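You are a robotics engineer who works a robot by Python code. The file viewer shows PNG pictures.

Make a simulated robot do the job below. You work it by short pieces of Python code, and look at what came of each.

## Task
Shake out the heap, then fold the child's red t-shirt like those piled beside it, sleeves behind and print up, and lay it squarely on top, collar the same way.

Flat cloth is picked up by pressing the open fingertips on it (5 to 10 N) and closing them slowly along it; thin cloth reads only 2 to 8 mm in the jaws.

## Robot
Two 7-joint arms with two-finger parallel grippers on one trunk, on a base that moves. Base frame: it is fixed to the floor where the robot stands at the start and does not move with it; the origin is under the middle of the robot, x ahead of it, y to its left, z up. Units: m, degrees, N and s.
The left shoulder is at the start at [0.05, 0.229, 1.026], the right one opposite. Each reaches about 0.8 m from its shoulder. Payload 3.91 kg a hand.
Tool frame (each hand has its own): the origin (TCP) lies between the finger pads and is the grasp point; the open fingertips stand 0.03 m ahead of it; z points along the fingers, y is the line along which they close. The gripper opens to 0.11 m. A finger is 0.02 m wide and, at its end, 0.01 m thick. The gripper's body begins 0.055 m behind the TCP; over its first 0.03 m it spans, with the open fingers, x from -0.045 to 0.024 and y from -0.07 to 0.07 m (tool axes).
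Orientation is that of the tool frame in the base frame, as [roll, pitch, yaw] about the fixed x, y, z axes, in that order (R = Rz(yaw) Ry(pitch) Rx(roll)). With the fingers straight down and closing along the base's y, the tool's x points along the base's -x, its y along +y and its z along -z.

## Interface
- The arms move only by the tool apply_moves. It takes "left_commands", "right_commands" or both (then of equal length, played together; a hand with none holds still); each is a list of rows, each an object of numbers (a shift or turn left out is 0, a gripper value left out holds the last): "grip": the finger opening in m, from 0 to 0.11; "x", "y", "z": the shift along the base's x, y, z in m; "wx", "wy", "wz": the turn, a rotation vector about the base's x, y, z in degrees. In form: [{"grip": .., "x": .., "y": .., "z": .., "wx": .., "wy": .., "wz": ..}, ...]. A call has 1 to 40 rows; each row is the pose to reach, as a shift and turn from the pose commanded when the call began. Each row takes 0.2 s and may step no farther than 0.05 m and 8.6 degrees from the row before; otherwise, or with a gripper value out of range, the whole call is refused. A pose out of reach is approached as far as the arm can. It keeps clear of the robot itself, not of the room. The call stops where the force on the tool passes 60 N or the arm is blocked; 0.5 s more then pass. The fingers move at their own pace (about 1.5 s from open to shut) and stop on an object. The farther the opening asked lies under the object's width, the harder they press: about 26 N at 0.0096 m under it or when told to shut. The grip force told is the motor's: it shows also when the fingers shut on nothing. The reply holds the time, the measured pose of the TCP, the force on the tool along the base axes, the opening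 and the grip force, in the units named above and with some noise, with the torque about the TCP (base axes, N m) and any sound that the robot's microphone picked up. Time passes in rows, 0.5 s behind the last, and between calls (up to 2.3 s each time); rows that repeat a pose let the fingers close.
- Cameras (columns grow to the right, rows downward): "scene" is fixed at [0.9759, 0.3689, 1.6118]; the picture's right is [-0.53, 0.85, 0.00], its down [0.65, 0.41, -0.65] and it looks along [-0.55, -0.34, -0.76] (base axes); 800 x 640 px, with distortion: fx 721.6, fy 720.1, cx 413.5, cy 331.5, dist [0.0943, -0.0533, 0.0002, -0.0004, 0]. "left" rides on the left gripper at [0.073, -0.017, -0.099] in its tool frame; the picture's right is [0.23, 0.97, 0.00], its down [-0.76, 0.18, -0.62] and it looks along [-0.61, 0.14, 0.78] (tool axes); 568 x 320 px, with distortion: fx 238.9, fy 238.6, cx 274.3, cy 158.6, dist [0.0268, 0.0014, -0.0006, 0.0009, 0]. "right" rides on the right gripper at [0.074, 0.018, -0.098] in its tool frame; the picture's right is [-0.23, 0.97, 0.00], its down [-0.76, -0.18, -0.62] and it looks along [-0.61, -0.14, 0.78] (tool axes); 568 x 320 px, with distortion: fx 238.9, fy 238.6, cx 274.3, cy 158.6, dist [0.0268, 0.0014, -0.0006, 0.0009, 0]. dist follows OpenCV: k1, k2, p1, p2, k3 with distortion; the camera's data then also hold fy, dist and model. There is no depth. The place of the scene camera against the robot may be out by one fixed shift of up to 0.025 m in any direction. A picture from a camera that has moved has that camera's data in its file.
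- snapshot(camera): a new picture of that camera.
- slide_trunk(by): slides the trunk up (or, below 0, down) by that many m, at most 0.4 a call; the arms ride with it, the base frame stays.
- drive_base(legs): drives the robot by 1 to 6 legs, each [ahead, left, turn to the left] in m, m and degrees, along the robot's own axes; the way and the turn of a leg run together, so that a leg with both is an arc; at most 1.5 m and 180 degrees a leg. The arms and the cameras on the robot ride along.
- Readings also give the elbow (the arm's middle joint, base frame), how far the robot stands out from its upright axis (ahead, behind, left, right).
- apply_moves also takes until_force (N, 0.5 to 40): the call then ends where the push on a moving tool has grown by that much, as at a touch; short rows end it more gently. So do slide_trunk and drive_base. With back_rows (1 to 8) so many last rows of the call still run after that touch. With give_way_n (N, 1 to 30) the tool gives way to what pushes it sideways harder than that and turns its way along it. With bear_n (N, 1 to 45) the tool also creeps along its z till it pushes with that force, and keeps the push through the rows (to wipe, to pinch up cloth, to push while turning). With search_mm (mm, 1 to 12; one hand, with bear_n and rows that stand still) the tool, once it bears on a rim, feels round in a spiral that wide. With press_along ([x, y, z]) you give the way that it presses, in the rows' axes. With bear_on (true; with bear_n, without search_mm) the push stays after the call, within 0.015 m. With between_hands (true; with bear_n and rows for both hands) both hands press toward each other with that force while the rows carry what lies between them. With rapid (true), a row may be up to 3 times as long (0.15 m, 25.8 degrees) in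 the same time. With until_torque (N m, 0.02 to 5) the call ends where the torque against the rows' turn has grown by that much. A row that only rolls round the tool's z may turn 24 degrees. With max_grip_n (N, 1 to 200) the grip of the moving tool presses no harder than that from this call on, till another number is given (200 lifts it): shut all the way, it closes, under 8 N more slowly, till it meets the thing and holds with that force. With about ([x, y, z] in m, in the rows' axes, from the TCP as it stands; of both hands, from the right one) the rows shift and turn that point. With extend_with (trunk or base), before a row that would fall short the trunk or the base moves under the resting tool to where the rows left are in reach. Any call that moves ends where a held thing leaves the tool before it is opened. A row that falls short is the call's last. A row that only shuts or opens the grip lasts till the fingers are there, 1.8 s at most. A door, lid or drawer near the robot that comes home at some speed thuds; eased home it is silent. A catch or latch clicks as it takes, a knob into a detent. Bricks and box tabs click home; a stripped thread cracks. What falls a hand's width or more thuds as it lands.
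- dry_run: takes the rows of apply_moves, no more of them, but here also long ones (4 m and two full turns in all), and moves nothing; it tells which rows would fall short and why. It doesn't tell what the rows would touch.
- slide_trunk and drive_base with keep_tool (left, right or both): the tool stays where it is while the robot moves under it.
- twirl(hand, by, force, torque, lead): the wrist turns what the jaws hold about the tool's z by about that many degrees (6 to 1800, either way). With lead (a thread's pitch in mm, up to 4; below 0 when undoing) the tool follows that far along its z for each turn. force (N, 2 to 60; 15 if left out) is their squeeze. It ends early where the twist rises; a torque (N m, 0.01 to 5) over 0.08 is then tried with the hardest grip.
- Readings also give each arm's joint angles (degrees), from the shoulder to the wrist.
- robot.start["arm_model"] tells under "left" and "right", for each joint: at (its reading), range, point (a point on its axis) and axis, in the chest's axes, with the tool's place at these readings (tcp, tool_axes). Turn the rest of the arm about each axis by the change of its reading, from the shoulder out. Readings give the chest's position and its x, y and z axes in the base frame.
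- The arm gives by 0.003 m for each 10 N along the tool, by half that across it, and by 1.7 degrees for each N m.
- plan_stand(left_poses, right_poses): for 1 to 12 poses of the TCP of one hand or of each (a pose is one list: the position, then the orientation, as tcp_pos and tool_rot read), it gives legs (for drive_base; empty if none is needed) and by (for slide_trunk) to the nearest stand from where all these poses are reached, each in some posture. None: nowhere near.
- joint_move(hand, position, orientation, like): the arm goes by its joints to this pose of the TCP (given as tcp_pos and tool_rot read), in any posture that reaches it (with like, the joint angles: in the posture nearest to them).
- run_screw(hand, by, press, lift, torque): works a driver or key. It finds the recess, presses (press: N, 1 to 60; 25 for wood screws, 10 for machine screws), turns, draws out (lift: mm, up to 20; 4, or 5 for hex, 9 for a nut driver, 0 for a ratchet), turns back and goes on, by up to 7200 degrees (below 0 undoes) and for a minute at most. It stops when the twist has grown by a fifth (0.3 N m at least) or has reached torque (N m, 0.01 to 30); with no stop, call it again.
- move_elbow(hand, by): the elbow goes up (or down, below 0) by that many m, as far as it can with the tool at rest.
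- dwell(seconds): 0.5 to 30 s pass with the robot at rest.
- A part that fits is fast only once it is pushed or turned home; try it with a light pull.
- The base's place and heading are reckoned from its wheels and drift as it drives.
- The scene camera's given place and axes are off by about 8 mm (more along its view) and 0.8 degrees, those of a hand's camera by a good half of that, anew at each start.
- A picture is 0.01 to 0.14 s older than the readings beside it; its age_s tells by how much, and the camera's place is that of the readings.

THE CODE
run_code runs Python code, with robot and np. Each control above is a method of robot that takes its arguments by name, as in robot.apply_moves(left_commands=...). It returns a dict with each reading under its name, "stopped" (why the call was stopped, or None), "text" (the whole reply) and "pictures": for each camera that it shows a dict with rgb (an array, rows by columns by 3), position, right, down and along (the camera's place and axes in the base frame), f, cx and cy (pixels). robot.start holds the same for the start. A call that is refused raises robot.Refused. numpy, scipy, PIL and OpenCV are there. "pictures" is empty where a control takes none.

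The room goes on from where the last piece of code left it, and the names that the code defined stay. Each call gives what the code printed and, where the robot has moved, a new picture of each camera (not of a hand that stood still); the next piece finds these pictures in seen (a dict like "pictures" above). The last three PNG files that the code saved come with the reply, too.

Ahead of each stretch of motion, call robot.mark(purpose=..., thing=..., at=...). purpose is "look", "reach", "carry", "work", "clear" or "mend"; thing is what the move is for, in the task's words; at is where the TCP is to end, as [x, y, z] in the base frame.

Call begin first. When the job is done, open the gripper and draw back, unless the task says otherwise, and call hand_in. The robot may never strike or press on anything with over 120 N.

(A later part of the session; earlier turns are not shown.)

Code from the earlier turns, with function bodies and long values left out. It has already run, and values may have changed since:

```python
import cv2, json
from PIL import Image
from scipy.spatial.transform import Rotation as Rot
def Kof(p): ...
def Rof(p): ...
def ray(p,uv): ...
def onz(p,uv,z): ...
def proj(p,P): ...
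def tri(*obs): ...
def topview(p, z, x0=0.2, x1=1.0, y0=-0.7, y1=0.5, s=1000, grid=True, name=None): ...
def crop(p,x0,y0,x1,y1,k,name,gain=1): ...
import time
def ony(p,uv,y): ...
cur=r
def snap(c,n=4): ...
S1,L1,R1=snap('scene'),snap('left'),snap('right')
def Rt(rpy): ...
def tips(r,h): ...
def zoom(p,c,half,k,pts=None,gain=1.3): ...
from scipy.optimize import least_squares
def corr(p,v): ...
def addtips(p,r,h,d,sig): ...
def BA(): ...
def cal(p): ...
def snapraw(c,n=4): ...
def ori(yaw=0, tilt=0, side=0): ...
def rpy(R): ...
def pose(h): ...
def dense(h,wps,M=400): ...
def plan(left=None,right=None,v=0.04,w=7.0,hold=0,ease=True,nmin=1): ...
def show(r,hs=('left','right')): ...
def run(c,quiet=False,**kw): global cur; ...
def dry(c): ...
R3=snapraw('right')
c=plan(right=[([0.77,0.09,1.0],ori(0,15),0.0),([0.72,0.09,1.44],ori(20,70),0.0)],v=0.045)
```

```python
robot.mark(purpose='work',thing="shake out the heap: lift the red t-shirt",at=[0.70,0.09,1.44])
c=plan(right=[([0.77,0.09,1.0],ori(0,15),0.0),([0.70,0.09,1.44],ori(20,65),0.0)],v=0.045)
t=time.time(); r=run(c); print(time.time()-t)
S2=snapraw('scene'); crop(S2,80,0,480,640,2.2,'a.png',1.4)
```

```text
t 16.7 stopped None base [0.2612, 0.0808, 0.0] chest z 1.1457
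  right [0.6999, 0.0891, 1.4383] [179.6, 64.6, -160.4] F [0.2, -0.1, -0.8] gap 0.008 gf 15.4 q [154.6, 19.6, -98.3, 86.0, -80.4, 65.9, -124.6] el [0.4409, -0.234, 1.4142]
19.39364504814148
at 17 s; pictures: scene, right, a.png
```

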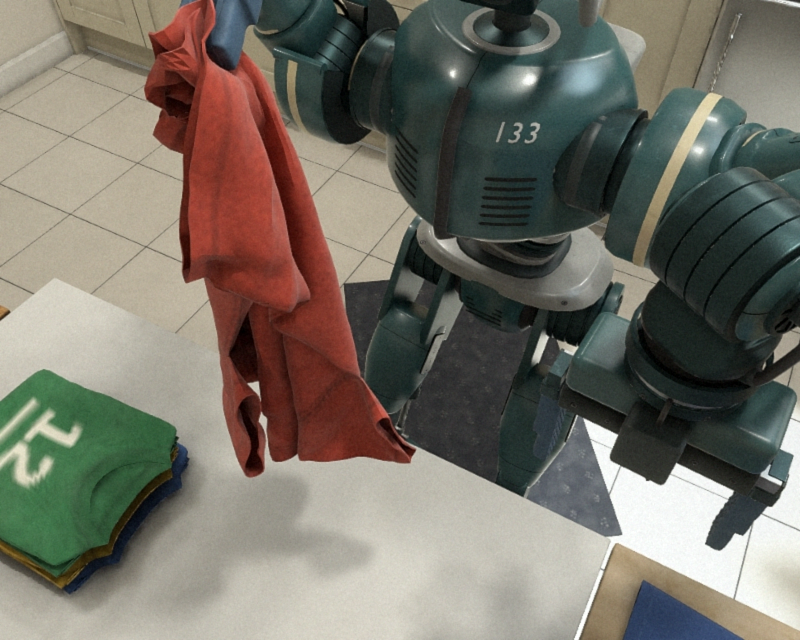

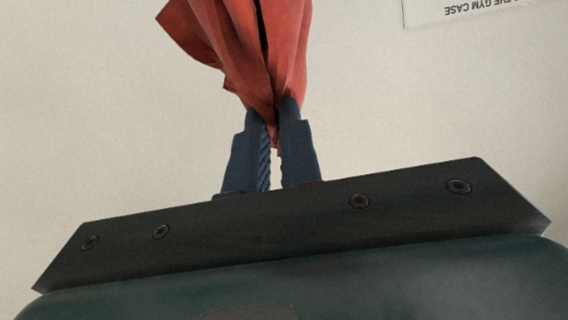

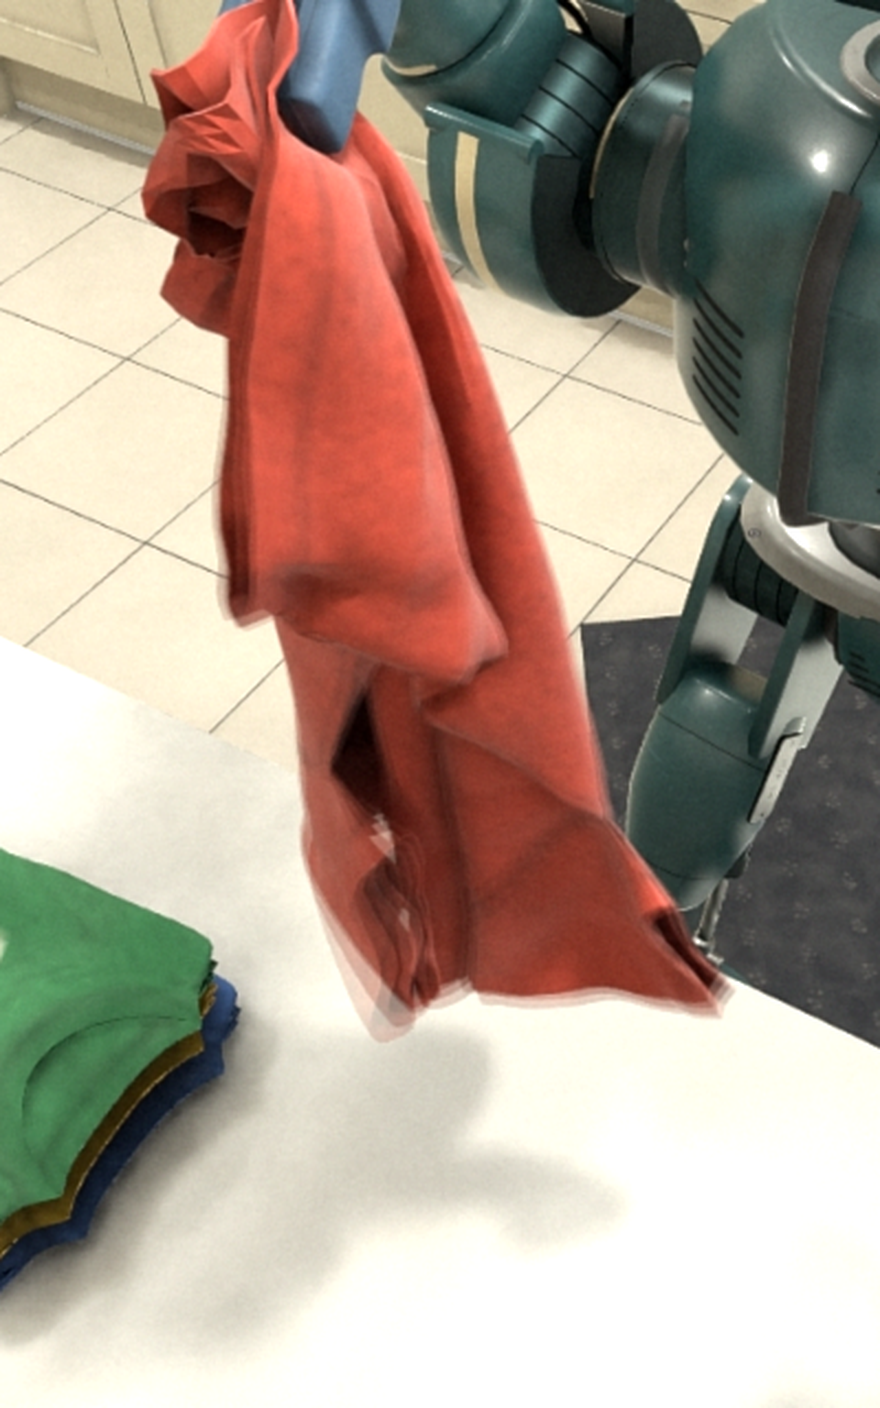

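```python
S2=snapraw('scene',1); crop(S2,180,240,440,500,4.5,'a.png',1.7)
L2=snapraw('left',1); crop(L2,0,0,568,320,2.5,'b.png',1.3)
```

```text
at 19 s; pictures: a.png, b.png
```

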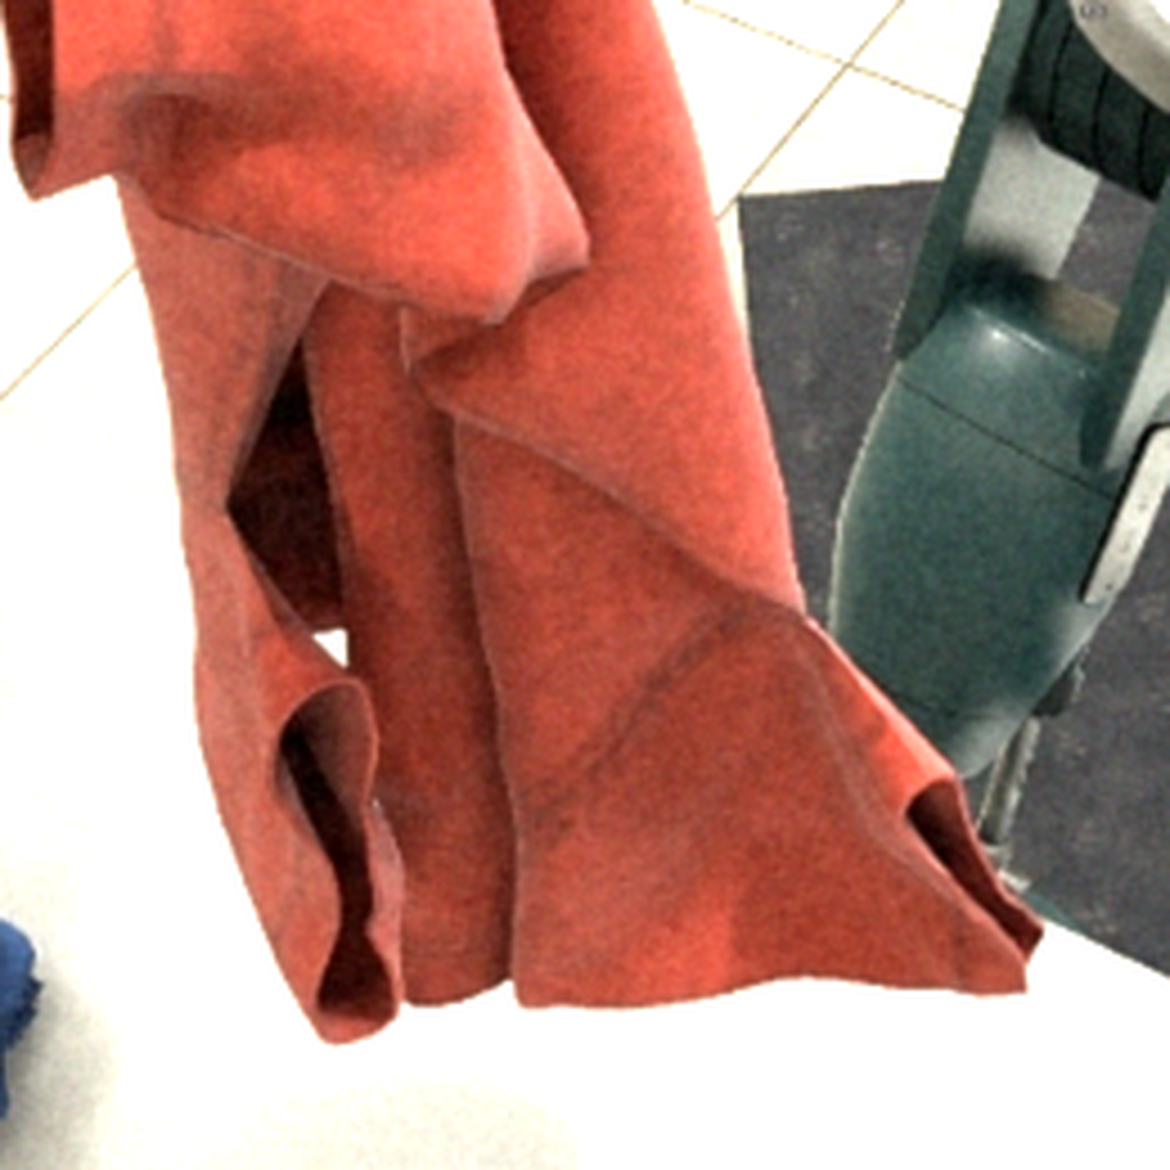

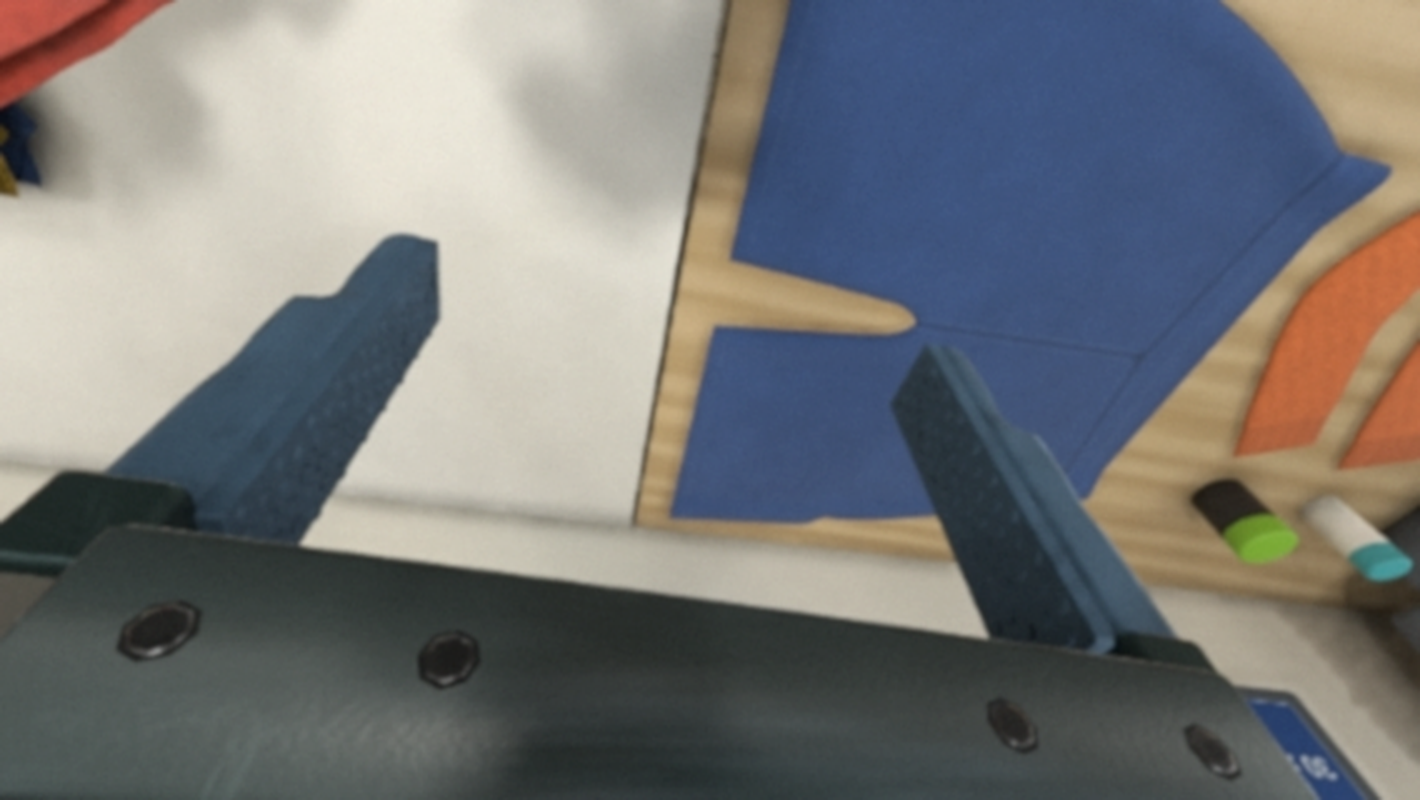

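```python
AM=robot.start['arm_model']
def fk(h,q,chest=None,full=False):
    m=AM[h]; R=np.eye(3); t=np.zeros(3); pts=[]
    for i in range(7):
        a=np.array(m['axis'][i]);a/=np.linalg.norm(a);p=np.array(m['point'][i])
        pts.append(R@p+t)
        Ri=Rot.from_rotvec(a*np.radians(q[i]-m['at'][i])).as_matrix()
        t=R@(p-Ri@p)+t; R=R@Ri
    P=R@np.array(m['tcp'])+t; Q=R@np.array(m['tool_axes']).T
    if chest is None: cp=np.array(cur['chest position']); cR=np.array(cur['chest axes']).T
    else: cp=np.array(chest[:3]); cR=Rot.from_euler('z',chest[3],degrees=True).as_matrix()
    if full: return cR@P+cp,cR@Q,np.array(pts)@cR.T+cp
    return cR@P+cp,cR@Q
def ik(h,P,R,q0=None,chest=None):
    q0=np.array(cur[h+'_joint angles'] if q0 is None else q0,float); rg=np.array(AM[h]['range']); lo,hi=rg[:,0]+3,rg[:,1]-3
    q0=np.clip(q0,lo+0.1,hi-0.1)
    def f(q):
        p,Q=fk(h,q,chest); return np.r_[(p-P)*1000,Rot.from_matrix(Q@R.T).as_rotvec(degrees=True)*3,(q-q0)*0.02]
    s=least_squares(f,q0,bounds=(lo,hi)); return s.x.round(1),round(float(np.linalg.norm(s.fun[:3])),1),round(float(np.linalg.norm(s.fun[3:6])/3),1)
print(fk('right',cur['right_joint angles'])[0],cur['right_tcp_pos'])
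for yaw in (-180,-135,-90,-45,0,45,90): print(yaw,ik('right',np.array([0.68,0.12,1.30]),ori(yaw,0)))
for sg in (-1,1):
    c=plan(right=[([0.69,0.11,1.36],ori(sg*40,0)@np.eye(3),0.0),([0.68,0.12,1.31],ori(sg*110,0),0.0),([0.68,0.12,1.30],ori(sg*175,0),0.0)],w=8)
    dry(c)
```

```text
[0.70039061 0.08917994 1.43864198] [0.6999, 0.0891, 1.4383]
-180 (array([ 155.9,   -8.5, -144. ,   58.1, -161. ,  -95.2, -141.8]), 44.1, 26.6)
-135 (array([ 144.9,   -6.7, -116.5,   48.9,  -29.4,  106. ,    5.9]), 0.0, 0.0)
-90 (array([ 141.4,   -5.3, -108.6,   48.8,  -36.7,  108.1,  -35.7]), 0.0, 0.0)
-45 (array([ 138.3,   -4.5, -101.6,   48.8,  -43.1,  110.2,  -78. ]), 0.0, 0.0)
0 (array([ 135.9,   -4.1,  -96.4,   48.8,  -47.7,  112. , -121.1]), 0.0, 0.0)
45 (array([ 135.9,   -4.1,  -96.3,   48.9,  -47.8,  112. , -166.1]), 0.0, 0.0)
90 (array([ 117.8,    4.9,  -63.3,   74.9,  -71.2,  112. , -169. ]), 40.9, 22.4)
[29] right hand would fall short: row 11, 12, 13, 27, 28, 29 (row 11: joint 3, 6 at its end (1 is at the shoulder); short by 0.003 m and 4.0 degrees; another posture of the arm reaches the last pose; with extend_with the robot looks for a place from which the rows are in reach)
[27] right hand would fall short: row 9, 10, 11, 12, 13, 14, 15, 16, 17, 18, 19, 20, 21, 22, 23, 24, 25, 26, 27 (row 9: joint 6, 7 at its end (1 is at the shoulder); short by 0.004 m and 5.0 degrees; another posture of the arm reaches the last pose; with extend_with the robot looks for a place from which the rows are in reach)
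at 19 s; pictures: scene
```

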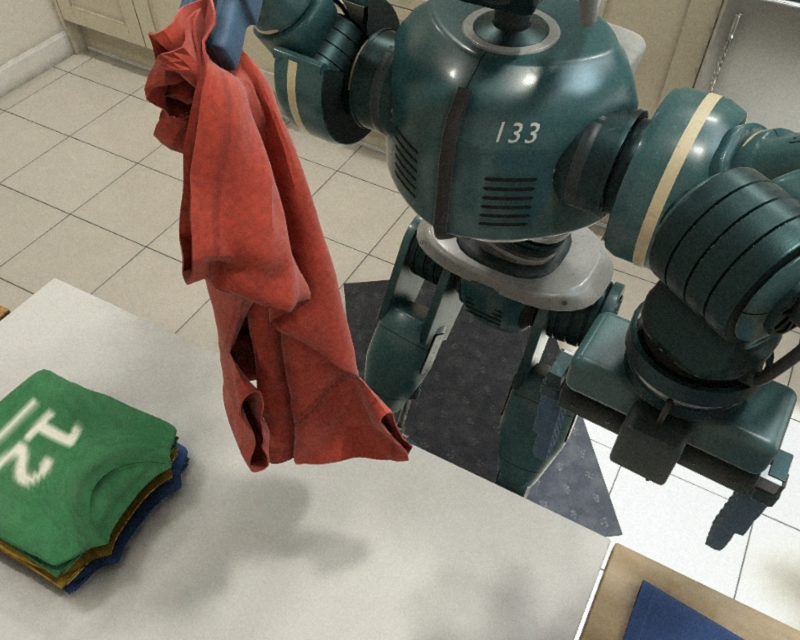

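```python
S2=snapraw('scene',3); L2=snapraw('left',3); R4=snapraw('right',3)
for z in (0.88,0.92,0.96,1.0):
    print(z,[onz(cal(S2),uv,z)[:2].round(3).tolist() for uv in [(408,461),(295,463),(272,463),(255,472)]],proj(cal(L2),onz(cal(S2),(255,472),z)).round())
Image.fromarray(np.hstack([zoom(L2,(50,40),50,7),zoom(R4,(230,60),87,4)[:696].repeat(1,0)[:696,:696].copy() if False else cv2.resize(zoom(R4,(230,60),87,4),(700,700))])).save('a.png')
crop(S2,120,0,360,330,4,'b.png',1.5)
```

```text
0.88 [[0.606, 0.152], [0.678, 0.042], [0.692, 0.02], [0.711, 0.011]] [[ -1. -28.]]
0.92 [[0.626, 0.164], [0.694, 0.061], [0.707, 0.04], [0.725, 0.031]] [[-5. -8.]]
0.96 [[0.646, 0.176], [0.71, 0.079], [0.722, 0.059], [0.739, 0.051]] [[-9. 15.]]
1.0 [[0.666, 0.189], [0.726, 0.097], [0.737, 0.079], [0.753, 0.071]] [[-15.  41.]]
at 19 s; pictures: a.png, b.png
```

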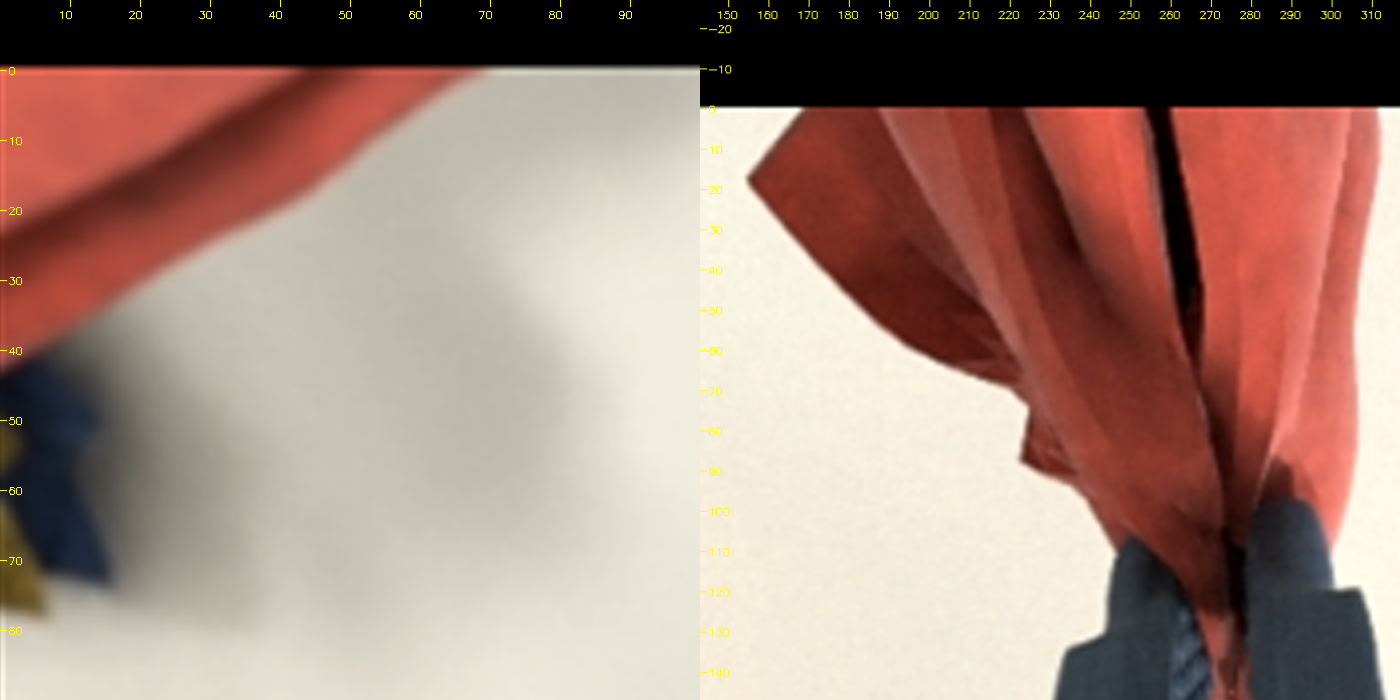

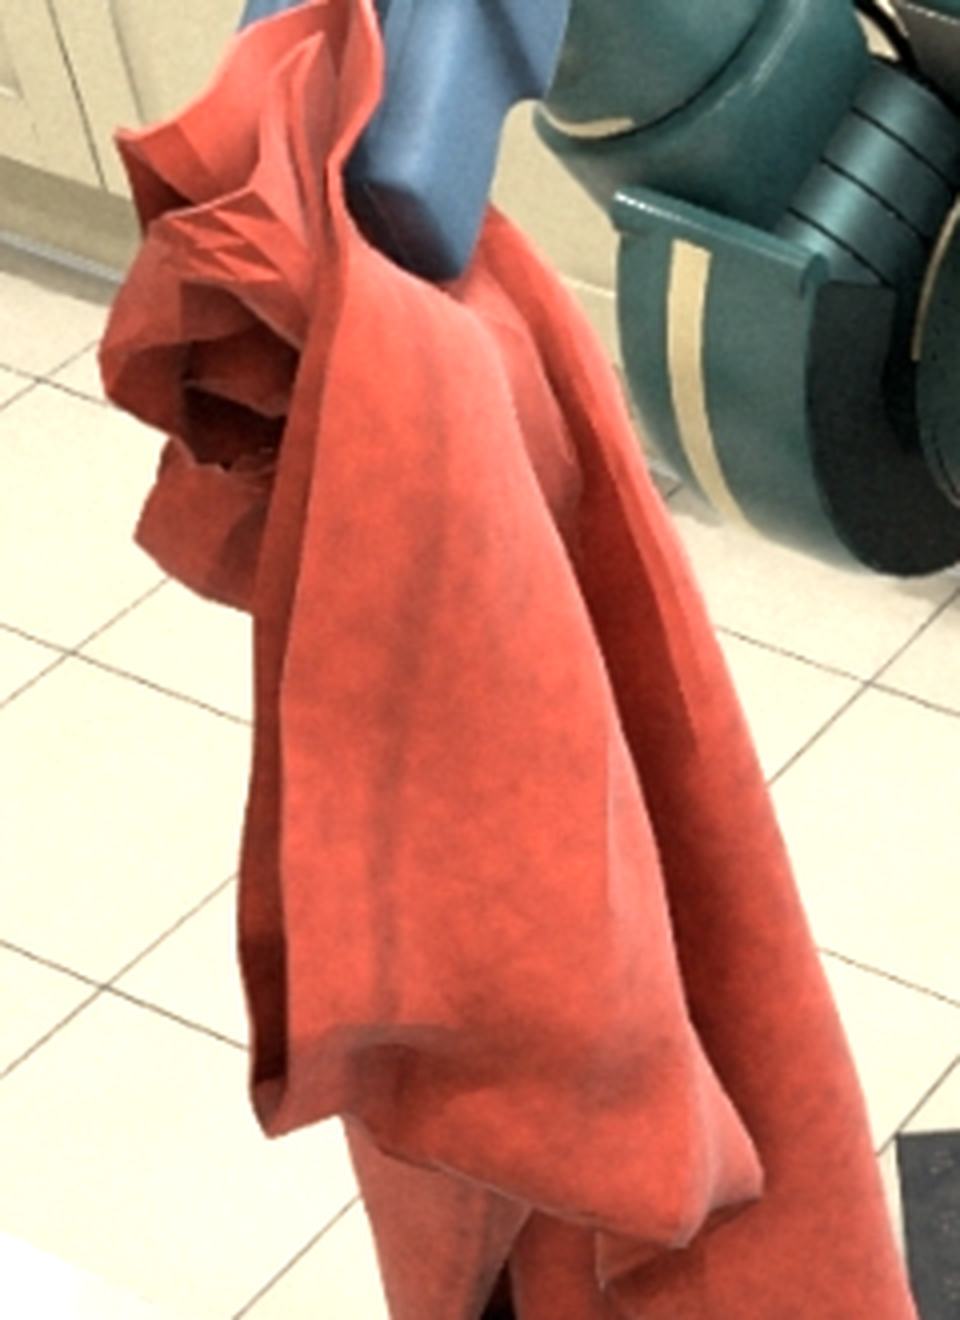

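```python
def ori2(yaw,tau,head):
    ax=np.array([np.sin(np.radians(head)),-np.cos(np.radians(head)),0])
    return Rot.from_rotvec(ax*np.radians(tau)).as_matrix()@ori(yaw,0)
print(ori2(20,65,20)[:,2],ori(20,65)[:,2])
c=plan(right=[([0.69,0.11,1.39],ori2(-30,35,25),0.0),([0.68,0.12,1.36],ori2(-130,25,30),0.0)],w=8)
d=robot.dry_run(**c); print(len(c['right_commands']),d['text'])
if 'every row' in d['text']:
    robot.mark(purpose='work',thing="shake out the red t-shirt: turn it back up to lay its shoulders out",at=[0.68,0.12,1.36])
    r=run(c)
```

```text
[ 0.85165074  0.30997552 -0.42261826] [ 0.85165074  0.30997552 -0.42261826]
22 every row is in reach
t 24.2 stopped None base [0.2612, 0.0808, 0.0] chest z 1.1464
  right [0.6799, 0.1213, 1.3599] [170.8, -23.2, 52.2] F [0.0, -0.1, -1.0] gap 0.0076 gf 14.6 q [155.4, 3.2, -113.8, 63.3, -35.6, 84.8, 4.6] el [0.446, -0.1467, 1.425]
at 24 s; pictures: scene, right
```

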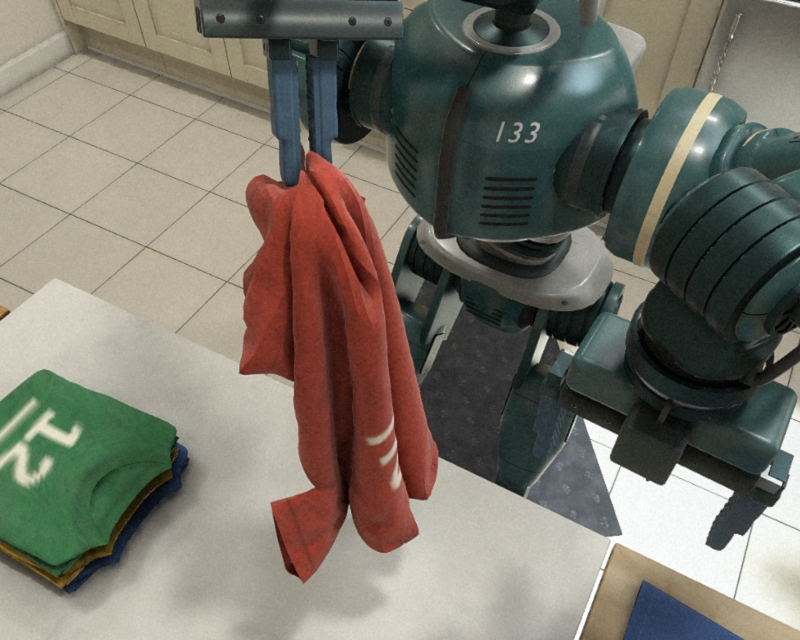

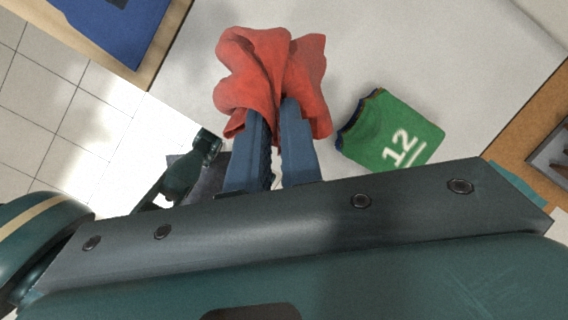

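```python
c=plan(right=[([0.67,0.13,1.335],ori2(-225,25,30),0.0)],w=8)
d=robot.dry_run(**c); print(len(c['right_commands']),d['text'])
if 'every row' in d['text']:
    robot.mark(purpose='work',thing="shake out the red t-shirt: turn it back up to lay its shoulders out",at=[0.67,0.13,1.335])
    r=run(c)
```

```text
13 every row is in reach
t 28.8 stopped None base [0.2612, 0.0808, 0.0] chest z 1.1463
  right [0.6695, 0.1294, 1.335] [-155.7, -6.2, -46.6] F [-0.1, -0.3, -1.1] gap 0.0076 gf 13.4 q [155.7, 4.6, -113.0, 70.8, -36.8, 80.2, 104.3] el [0.4448, -0.155, 1.426]
at 29 s; pictures: scene, right
```

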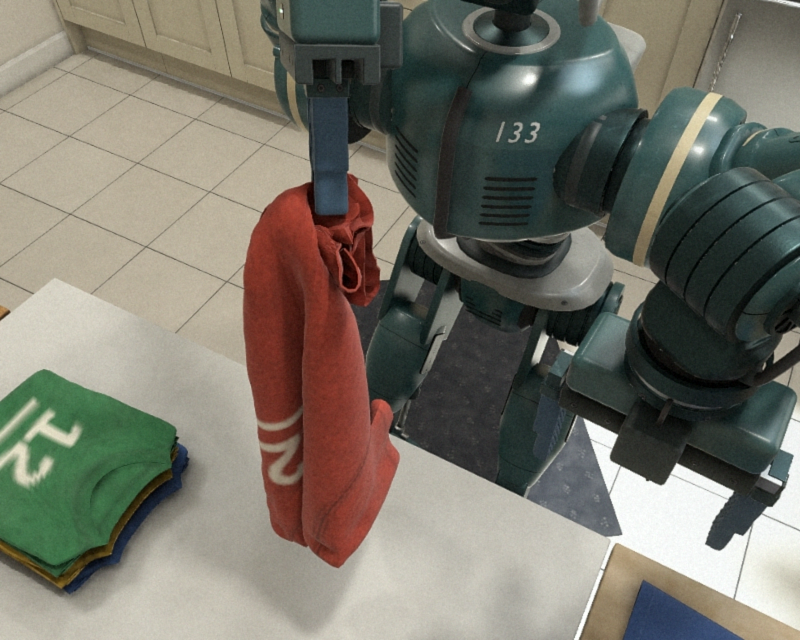

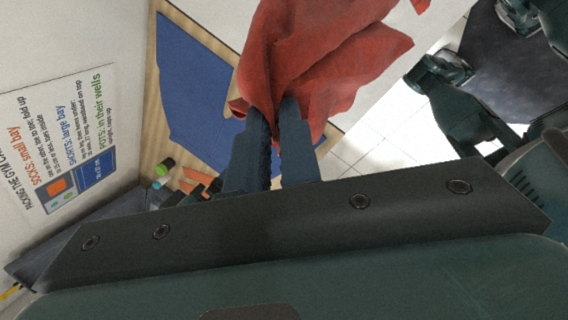

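```python
c=plan(right=[([0.675,0.14,1.285],ori2(-225,28,28),0.0),([0.82,0.14,1.16],ori2(-225,42,25),0.0),([0.96,0.14,1.02],ori2(-225,55,25),0.0),([0.97,0.14,0.93],ori2(-225,55,25),0.0)],v=0.035)
d=robot.dry_run(**c); print(len(c['right_commands']),d['text'])
if 'every row' in d['text']:
    robot.mark(purpose='work',thing="shake out the red t-shirt: lay its shoulders out",at=[0.97,0.14,0.93])
    r=run(c)
```

```text
17 every row is in reach
t 34.7 stopped None base [0.2612, 0.0808, 0.0] chest z 1.1471
  right [0.9703, 0.1393, 0.9299] [-126.9, -16.5, -52.9] F [0.2, -0.2, -0.4] gap 0.0074 gf 13.6 q [91.4, -3.3, -122.0, 47.0, -114.6, 22.2, 128.2] el [0.6189, -0.113, 1.144]
at 35 s; pictures: scene, right
```

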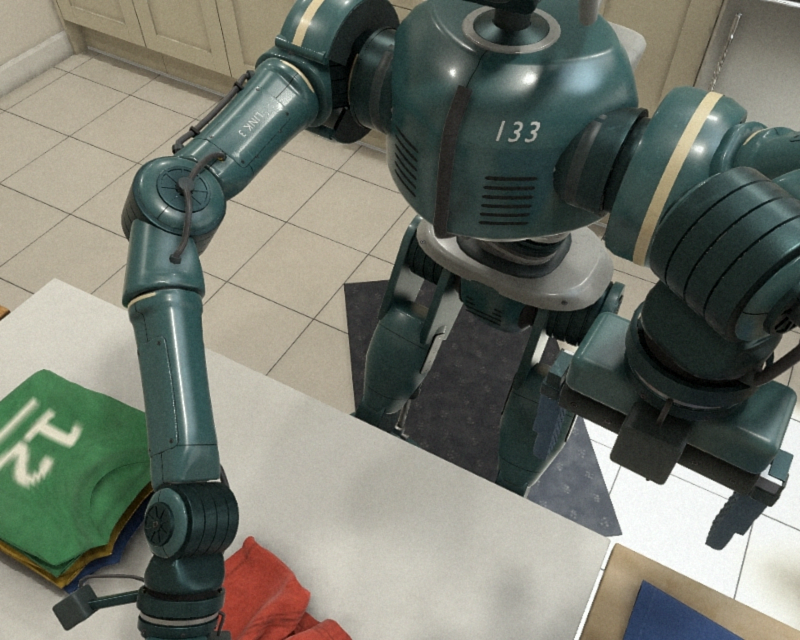

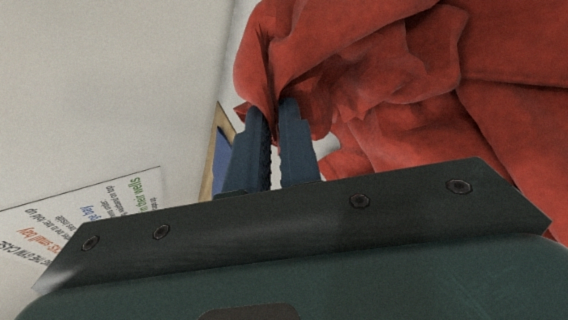

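```python
S3=snapraw('scene',3); L3=snapraw('left',3)
crop(L3,0,0,300,220,4,'a.png',1.3)
a=topview(cal(S3),0.81,0.6,1.2,-0.15,0.45,1100); b=topview(cal(L3),0.81,0.6,1.2,-0.15,0.45,1100)
Image.fromarray(np.hstack([a,b])).save('b.png')
```

```text
at 35 s; pictures: a.png, b.png
```

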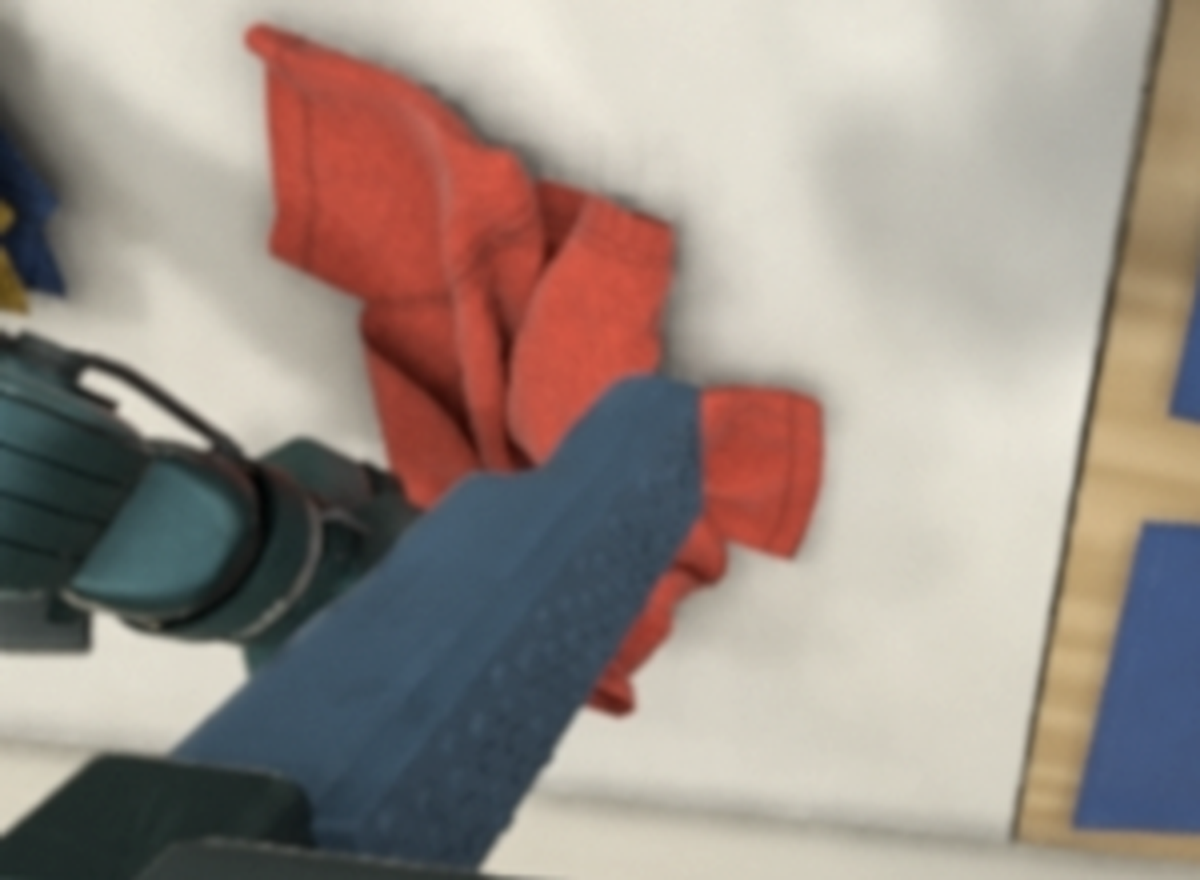

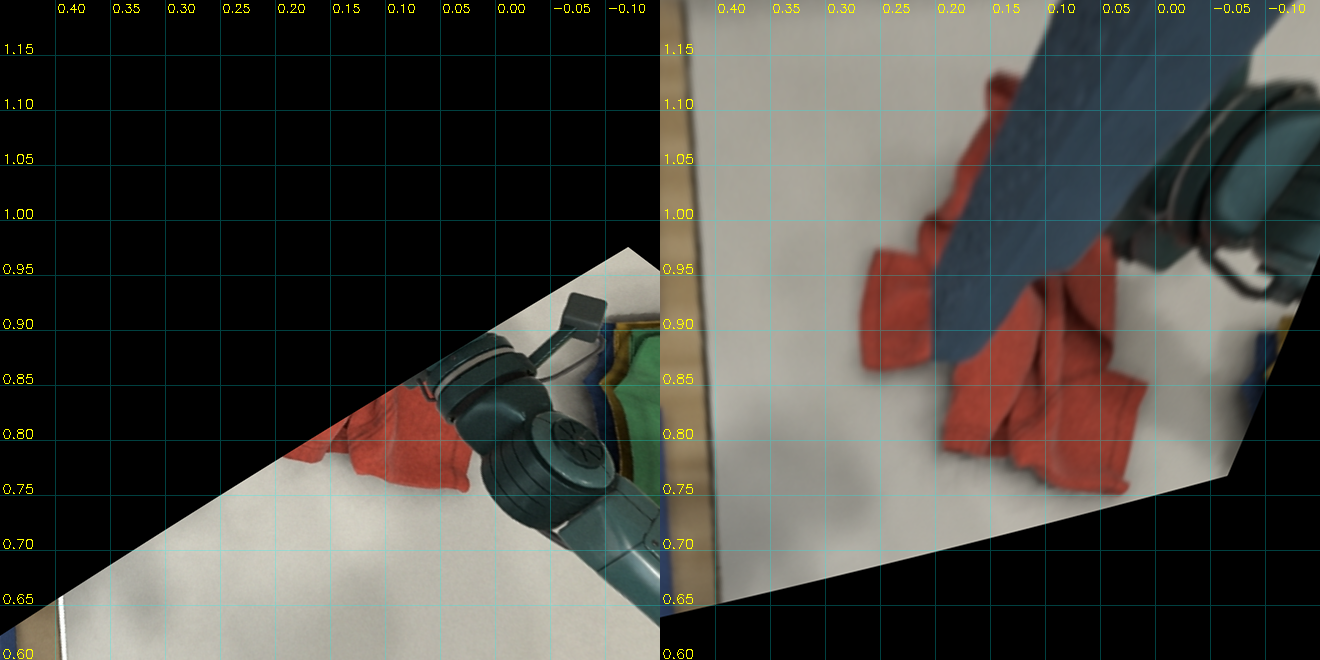

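```python
c0=plan(right=[([0.97,0.14,0.895],None,0.0),([0.97,0.14,0.89],None,0.05)],v=0.02,nmin=4,hold=1,ease=False)
dry(c0)
c=plan(right=[([0.91,0.11,1.0],ori2(-240,40,25),0.06),([0.77,0.03,1.02],ori2(-268,8,25),0.07)],left=[([0.74,0.33,1.12],ori(-45,0),0.09),([0.82,0.28,1.02],ori2(-90,8,0),0.07)])
dry(c)
print(ik('right',np.array([0.78,0.11,0.83]),ori2(-270,8,25)))
print(ik('left',np.array([0.85,0.21,0.83]),ori2(-90,10,0)))
```

```text
[5] every row is in reach
[14, 14] every row is in reach
(array([  91.4,    1.2, -118.5,   68.7,  -83.4,   58.1,  157.1]), 0.0, 0.0)
(array([-63. , 144. ,  36.1, 101.6,  94.2, -26.8, -31.5]), 109.3, 18.5)
at 35 s; pictures: scene
```

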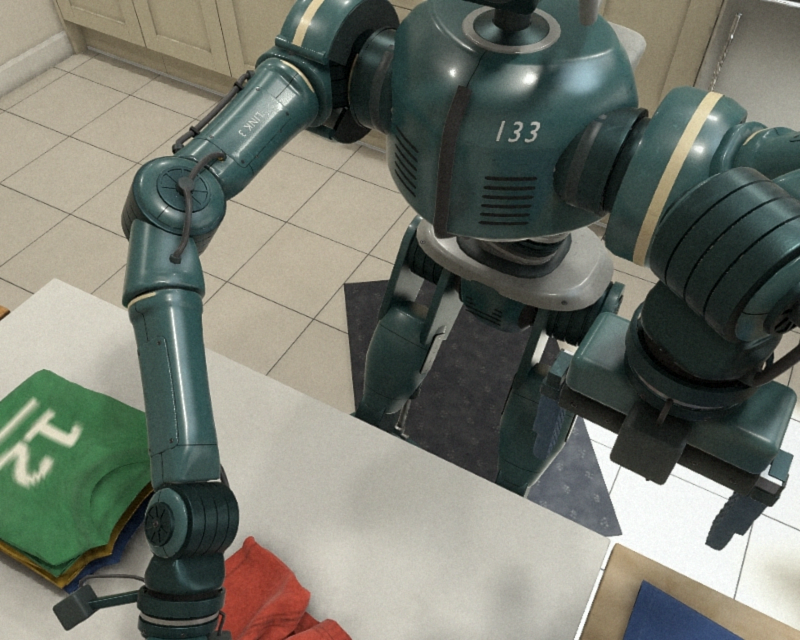

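```python
rng=np.random.default_rng(0)
for P,R in [([0.82,0.28,1.02],ori2(-90,8,0)),([0.85,0.21,0.83],ori2(-90,10,0)),([0.70,0.30,1.38],ori2(-90,50,0)),([0.60,0.30,0.83],ori2(-90,30,0)),([0.60,0.30,0.83],ori2(-90,0,0))]:
    print(P)
    for q0 in ([110,25,-120,80,-60,60,-100],[110,25,-120,80,-60,60,100],[110,25,-120,80,120,-60,-60],[110,25,-120,80,120,-60,100]):
        print('   ',ik('left',np.array(P),R,q0))
qa=np.array(cur['left_joint angles'])
for qb in (ik('left',np.array([0.82,0.28,1.02]),ori2(-90,8,0),[110,25,-120,80,120,-60,-60])[0],):
    for s in np.linspace(0,1,9):
        p,Q,pts=fk('left',qa+(qb-qa)*s,full=True); print(p.round(3),Q[:,2].round(2),pts[3].round(2))
```

```text
[0.82, 0.28, 1.02]
    (array([ 132.2,   26.7, -144. ,  110. , -104.7,   44.4, -169. ]), 36.5, 31.2)
    (array([ 122. ,   28.5, -130.8,   81.4,  -62.8,   67. ,  129.5]), 0.0, 0.0)
    (array([ 120.5,   29.6, -128. ,   81.3,  114.9,  -68.6,  -49.7]), 0.0, 0.0)
    (array([ 113.2,   33.5, -115.4,   81.4,  105.5,  -75.7,  -46.9]), 0.0, 0.0)
[0.85, 0.21, 0.83]
    (array([ 104.4,   13.5, -144. ,   87.8, -112.1,   33.8, -169. ]), 21.6, 20.3)
    (array([  98.1,   12.8, -134.4,   66.1,  -70.1,   48.9,  136.5]), 0.0, 0.0)
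    (array([  97.2,   13.6, -132.3,   66.1,  107.7,  -50.1,  -43. ]), 0.0, 0.0)
    (array([  93.5,   16.4, -124.2,   66.1,   99.8,  -54.6,  -41.6]), 0.0, 0.0)
[0.7, 0.3, 1.38]
    (array([ 167. ,   42. , -120.8,  119.9, -101.9,   72.9, -169. ]), 45.9, 32.2)
    (array([ 161.8,   44.3, -112.3,   97.8,  -75.5,   81.5,  139.3]), 0.0, 0.0)
    (array([ 160.4,   44.7, -110.4,   97.8,  103.6,  -82.5,  -40.5]), 0.0, 0.0)
    (array([ 153.9,   46. , -101.6,   97.8,   99.4,  -87.3,  -39.5]), 0.0, 0.0)
[0.6, 0.3, 0.83]
    (array([ 100.5,   51.7, -144. ,  139.7, -157.6,   64.1, -158. ]), 0.0, 0.0)
    (array([  40.3,   64.9,  -77.2,  139.7, -157.6,   77.3,  169. ]), 0.0, 0.0)
    (array([  81.7,   61.6, -122.3,  139.6,   23.4,  -69.8,    7.4]), 0.0, 0.0)
    (array([ 100.6,   51.7, -144. ,  139.6,   22.4,  -64.1,   22. ]), 0.0, 0.0)
[0.6, 0.3, 0.83]
    (array([ 109.4,   40.1, -144. ,  130.7, -116.5,   53.6, -169. ]), 15.3, 10.1)
    (array([ 103.8,   50.1, -134.1,  125. , -102.7,   57.8,  165.1]), 0.0, 0.0)
    (array([ 105.3,   49.1, -136. ,  125. ,   77.8,  -56.4,  -14.6]), 0.0, 0.0)
    (array([ 111.4,   44.1, -144. ,  125. ,   80. ,  -49.9,  -12.9]), 0.0, 0.0)
[0.687 0.379 1.199] [-0. -0. -1.] [0.42 0.51 1.35]
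[0.663 0.5   1.195] [ 0.13 -0.13 -0.98] [0.35 0.57 1.32]
[0.642 0.57  1.139] [ 0.22 -0.3  -0.93] [0.31 0.6  1.25]
[0.653 0.572 1.062] [ 0.25 -0.48 -0.84] [0.31 0.62 1.18]
[0.693 0.512 0.999] [ 0.19 -0.62 -0.76] [0.36 0.62 1.12]
[0.738 0.418 0.97 ] [ 0.08 -0.66 -0.75] [0.43 0.59 1.1 ]
[0.769 0.328 0.967] [-0.02 -0.57 -0.82] [0.5  0.56 1.13]
[0.791 0.276 0.981] [-0.01 -0.34 -0.94] [0.54 0.51 1.19]
[0.82 0.28 1.02] [ 0.14  0.   -0.99] [0.55 0.45 1.28]
at 35 s; pictures: none, as the robot has not moved
```

```python
robot.mark(purpose='clear',thing="the hem of the red t-shirt",at=[0.97,0.14,0.89])
r=run(c0)
robot.mark(purpose='reach',thing="the shoulders of the red t-shirt",at=[0.77,0.02,1.02])
c=plan(right=[([0.91,0.11,1.0],ori2(-240,40,25),0.06),([0.77,0.02,1.02],ori2(-268,8,25),0.07)])
r=run(c)
robot.mark(purpose='reach',thing="the shoulders of the red t-shirt",at=[0.82,0.29,1.04])
try:
    r=robot.joint_move(hand='left',position=[0.82,0.29,1.04],orientation=rpy(ori2(-90,8,0)),like=[120,31,-125,81,112,-71,-49]); cur={**cur,**r}; show(r)
except robot.Refused as e: print('refused',e)
```

```text
t 36.5 stopped None base [0.2612, 0.0808, 0.0] chest z 1.1471
  right [0.9703, 0.1405, 0.8908] [-127.0, -16.5, -52.8] F [0.3, -0.2, -0.3] gap 0.0503 gf 0.0 q [85.9, -5.4, -122.2, 41.5, -117.7, 19.6, 128.6] el [0.6151, -0.1032, 1.1141]
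t 39.3 stopped None base [0.2612, 0.0808, 0.0] chest z 1.1464
  right [0.7697, 0.0204, 1.0198] [-172.5, 2.9, -88.1] F [0.1, 0.2, -0.1] gap 0.0706 gf 0.1 q [112.7, 20.8, -110.4, 87.8, -73.2, 73.4, 150.7] el [0.5859, -0.2411, 1.254]
t 44.9 stopped None base [0.2612, 0.0808, 0.0] chest z 1.1468
  left [0.8199, 0.2902, 1.0399] [171.9, 0.1, 90.0] F [-0.4, 0.0, -0.2] gap 0.11 gf 0.0 q [117.8, 33.4, -119.3, 80.7, 109.7, -75.5, -49.5] el [0.551, 0.4661, 1.263]
  right [0.7699, 0.0203, 1.0197] [-172.5, 2.9, -88.1] F [0.0, -0.1, -0.1] gap 0.0706 gf 0.0 q [112.7, 20.8, -110.6, 87.8, -73.2, 73.3, 150.7] el [0.5861, -0.241, 1.2549]
at 45 s; pictures: scene, right, left
```

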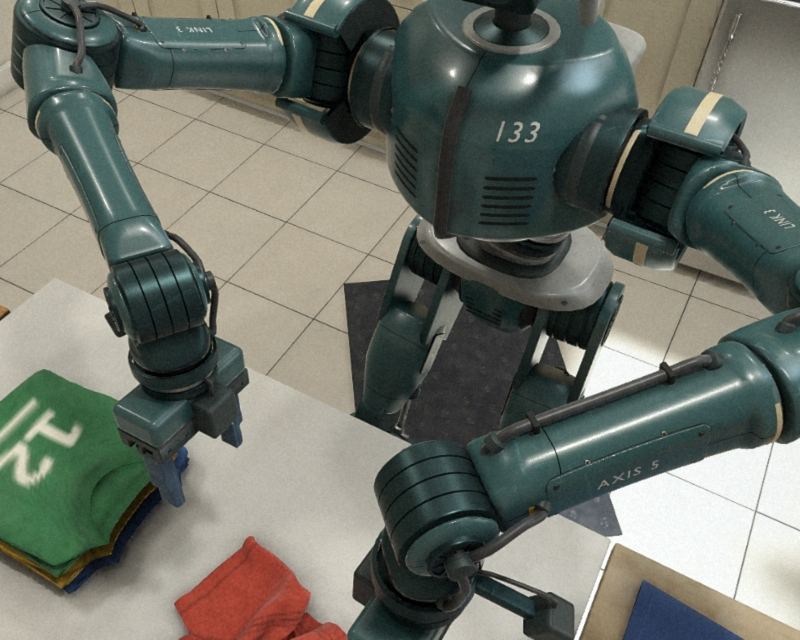

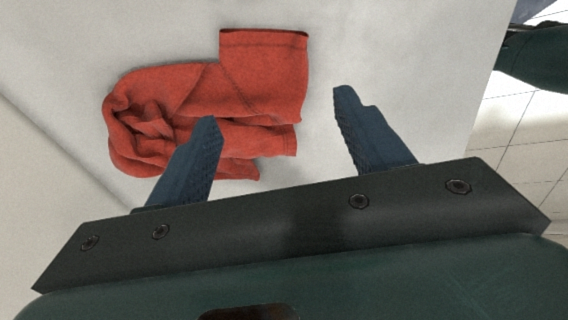

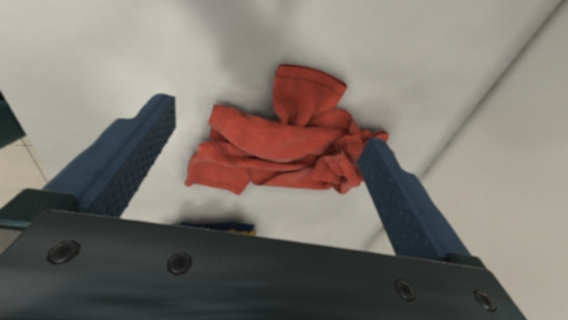

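```python
S4=snapraw('scene',4); L4=snapraw('left',6); R4=snapraw('right',6)
crop(L4,175,50,395,210,6,'a.png',1.5); crop(R4,95,15,325,195,6,'b.png',1.3)
a=topview(cal(L4),0.815,0.70,1.1,-0.03,0.33,2000); b=topview(cal(R4),0.815,0.70,1.1,-0.03,0.33,2000)
Image.fromarray(np.clip(np.hstack([a,b])*1.3,0,255).astype(np.uint8)).save('c.png')
```

```text
at 45 s; pictures: a.png, b.png, c.png
```

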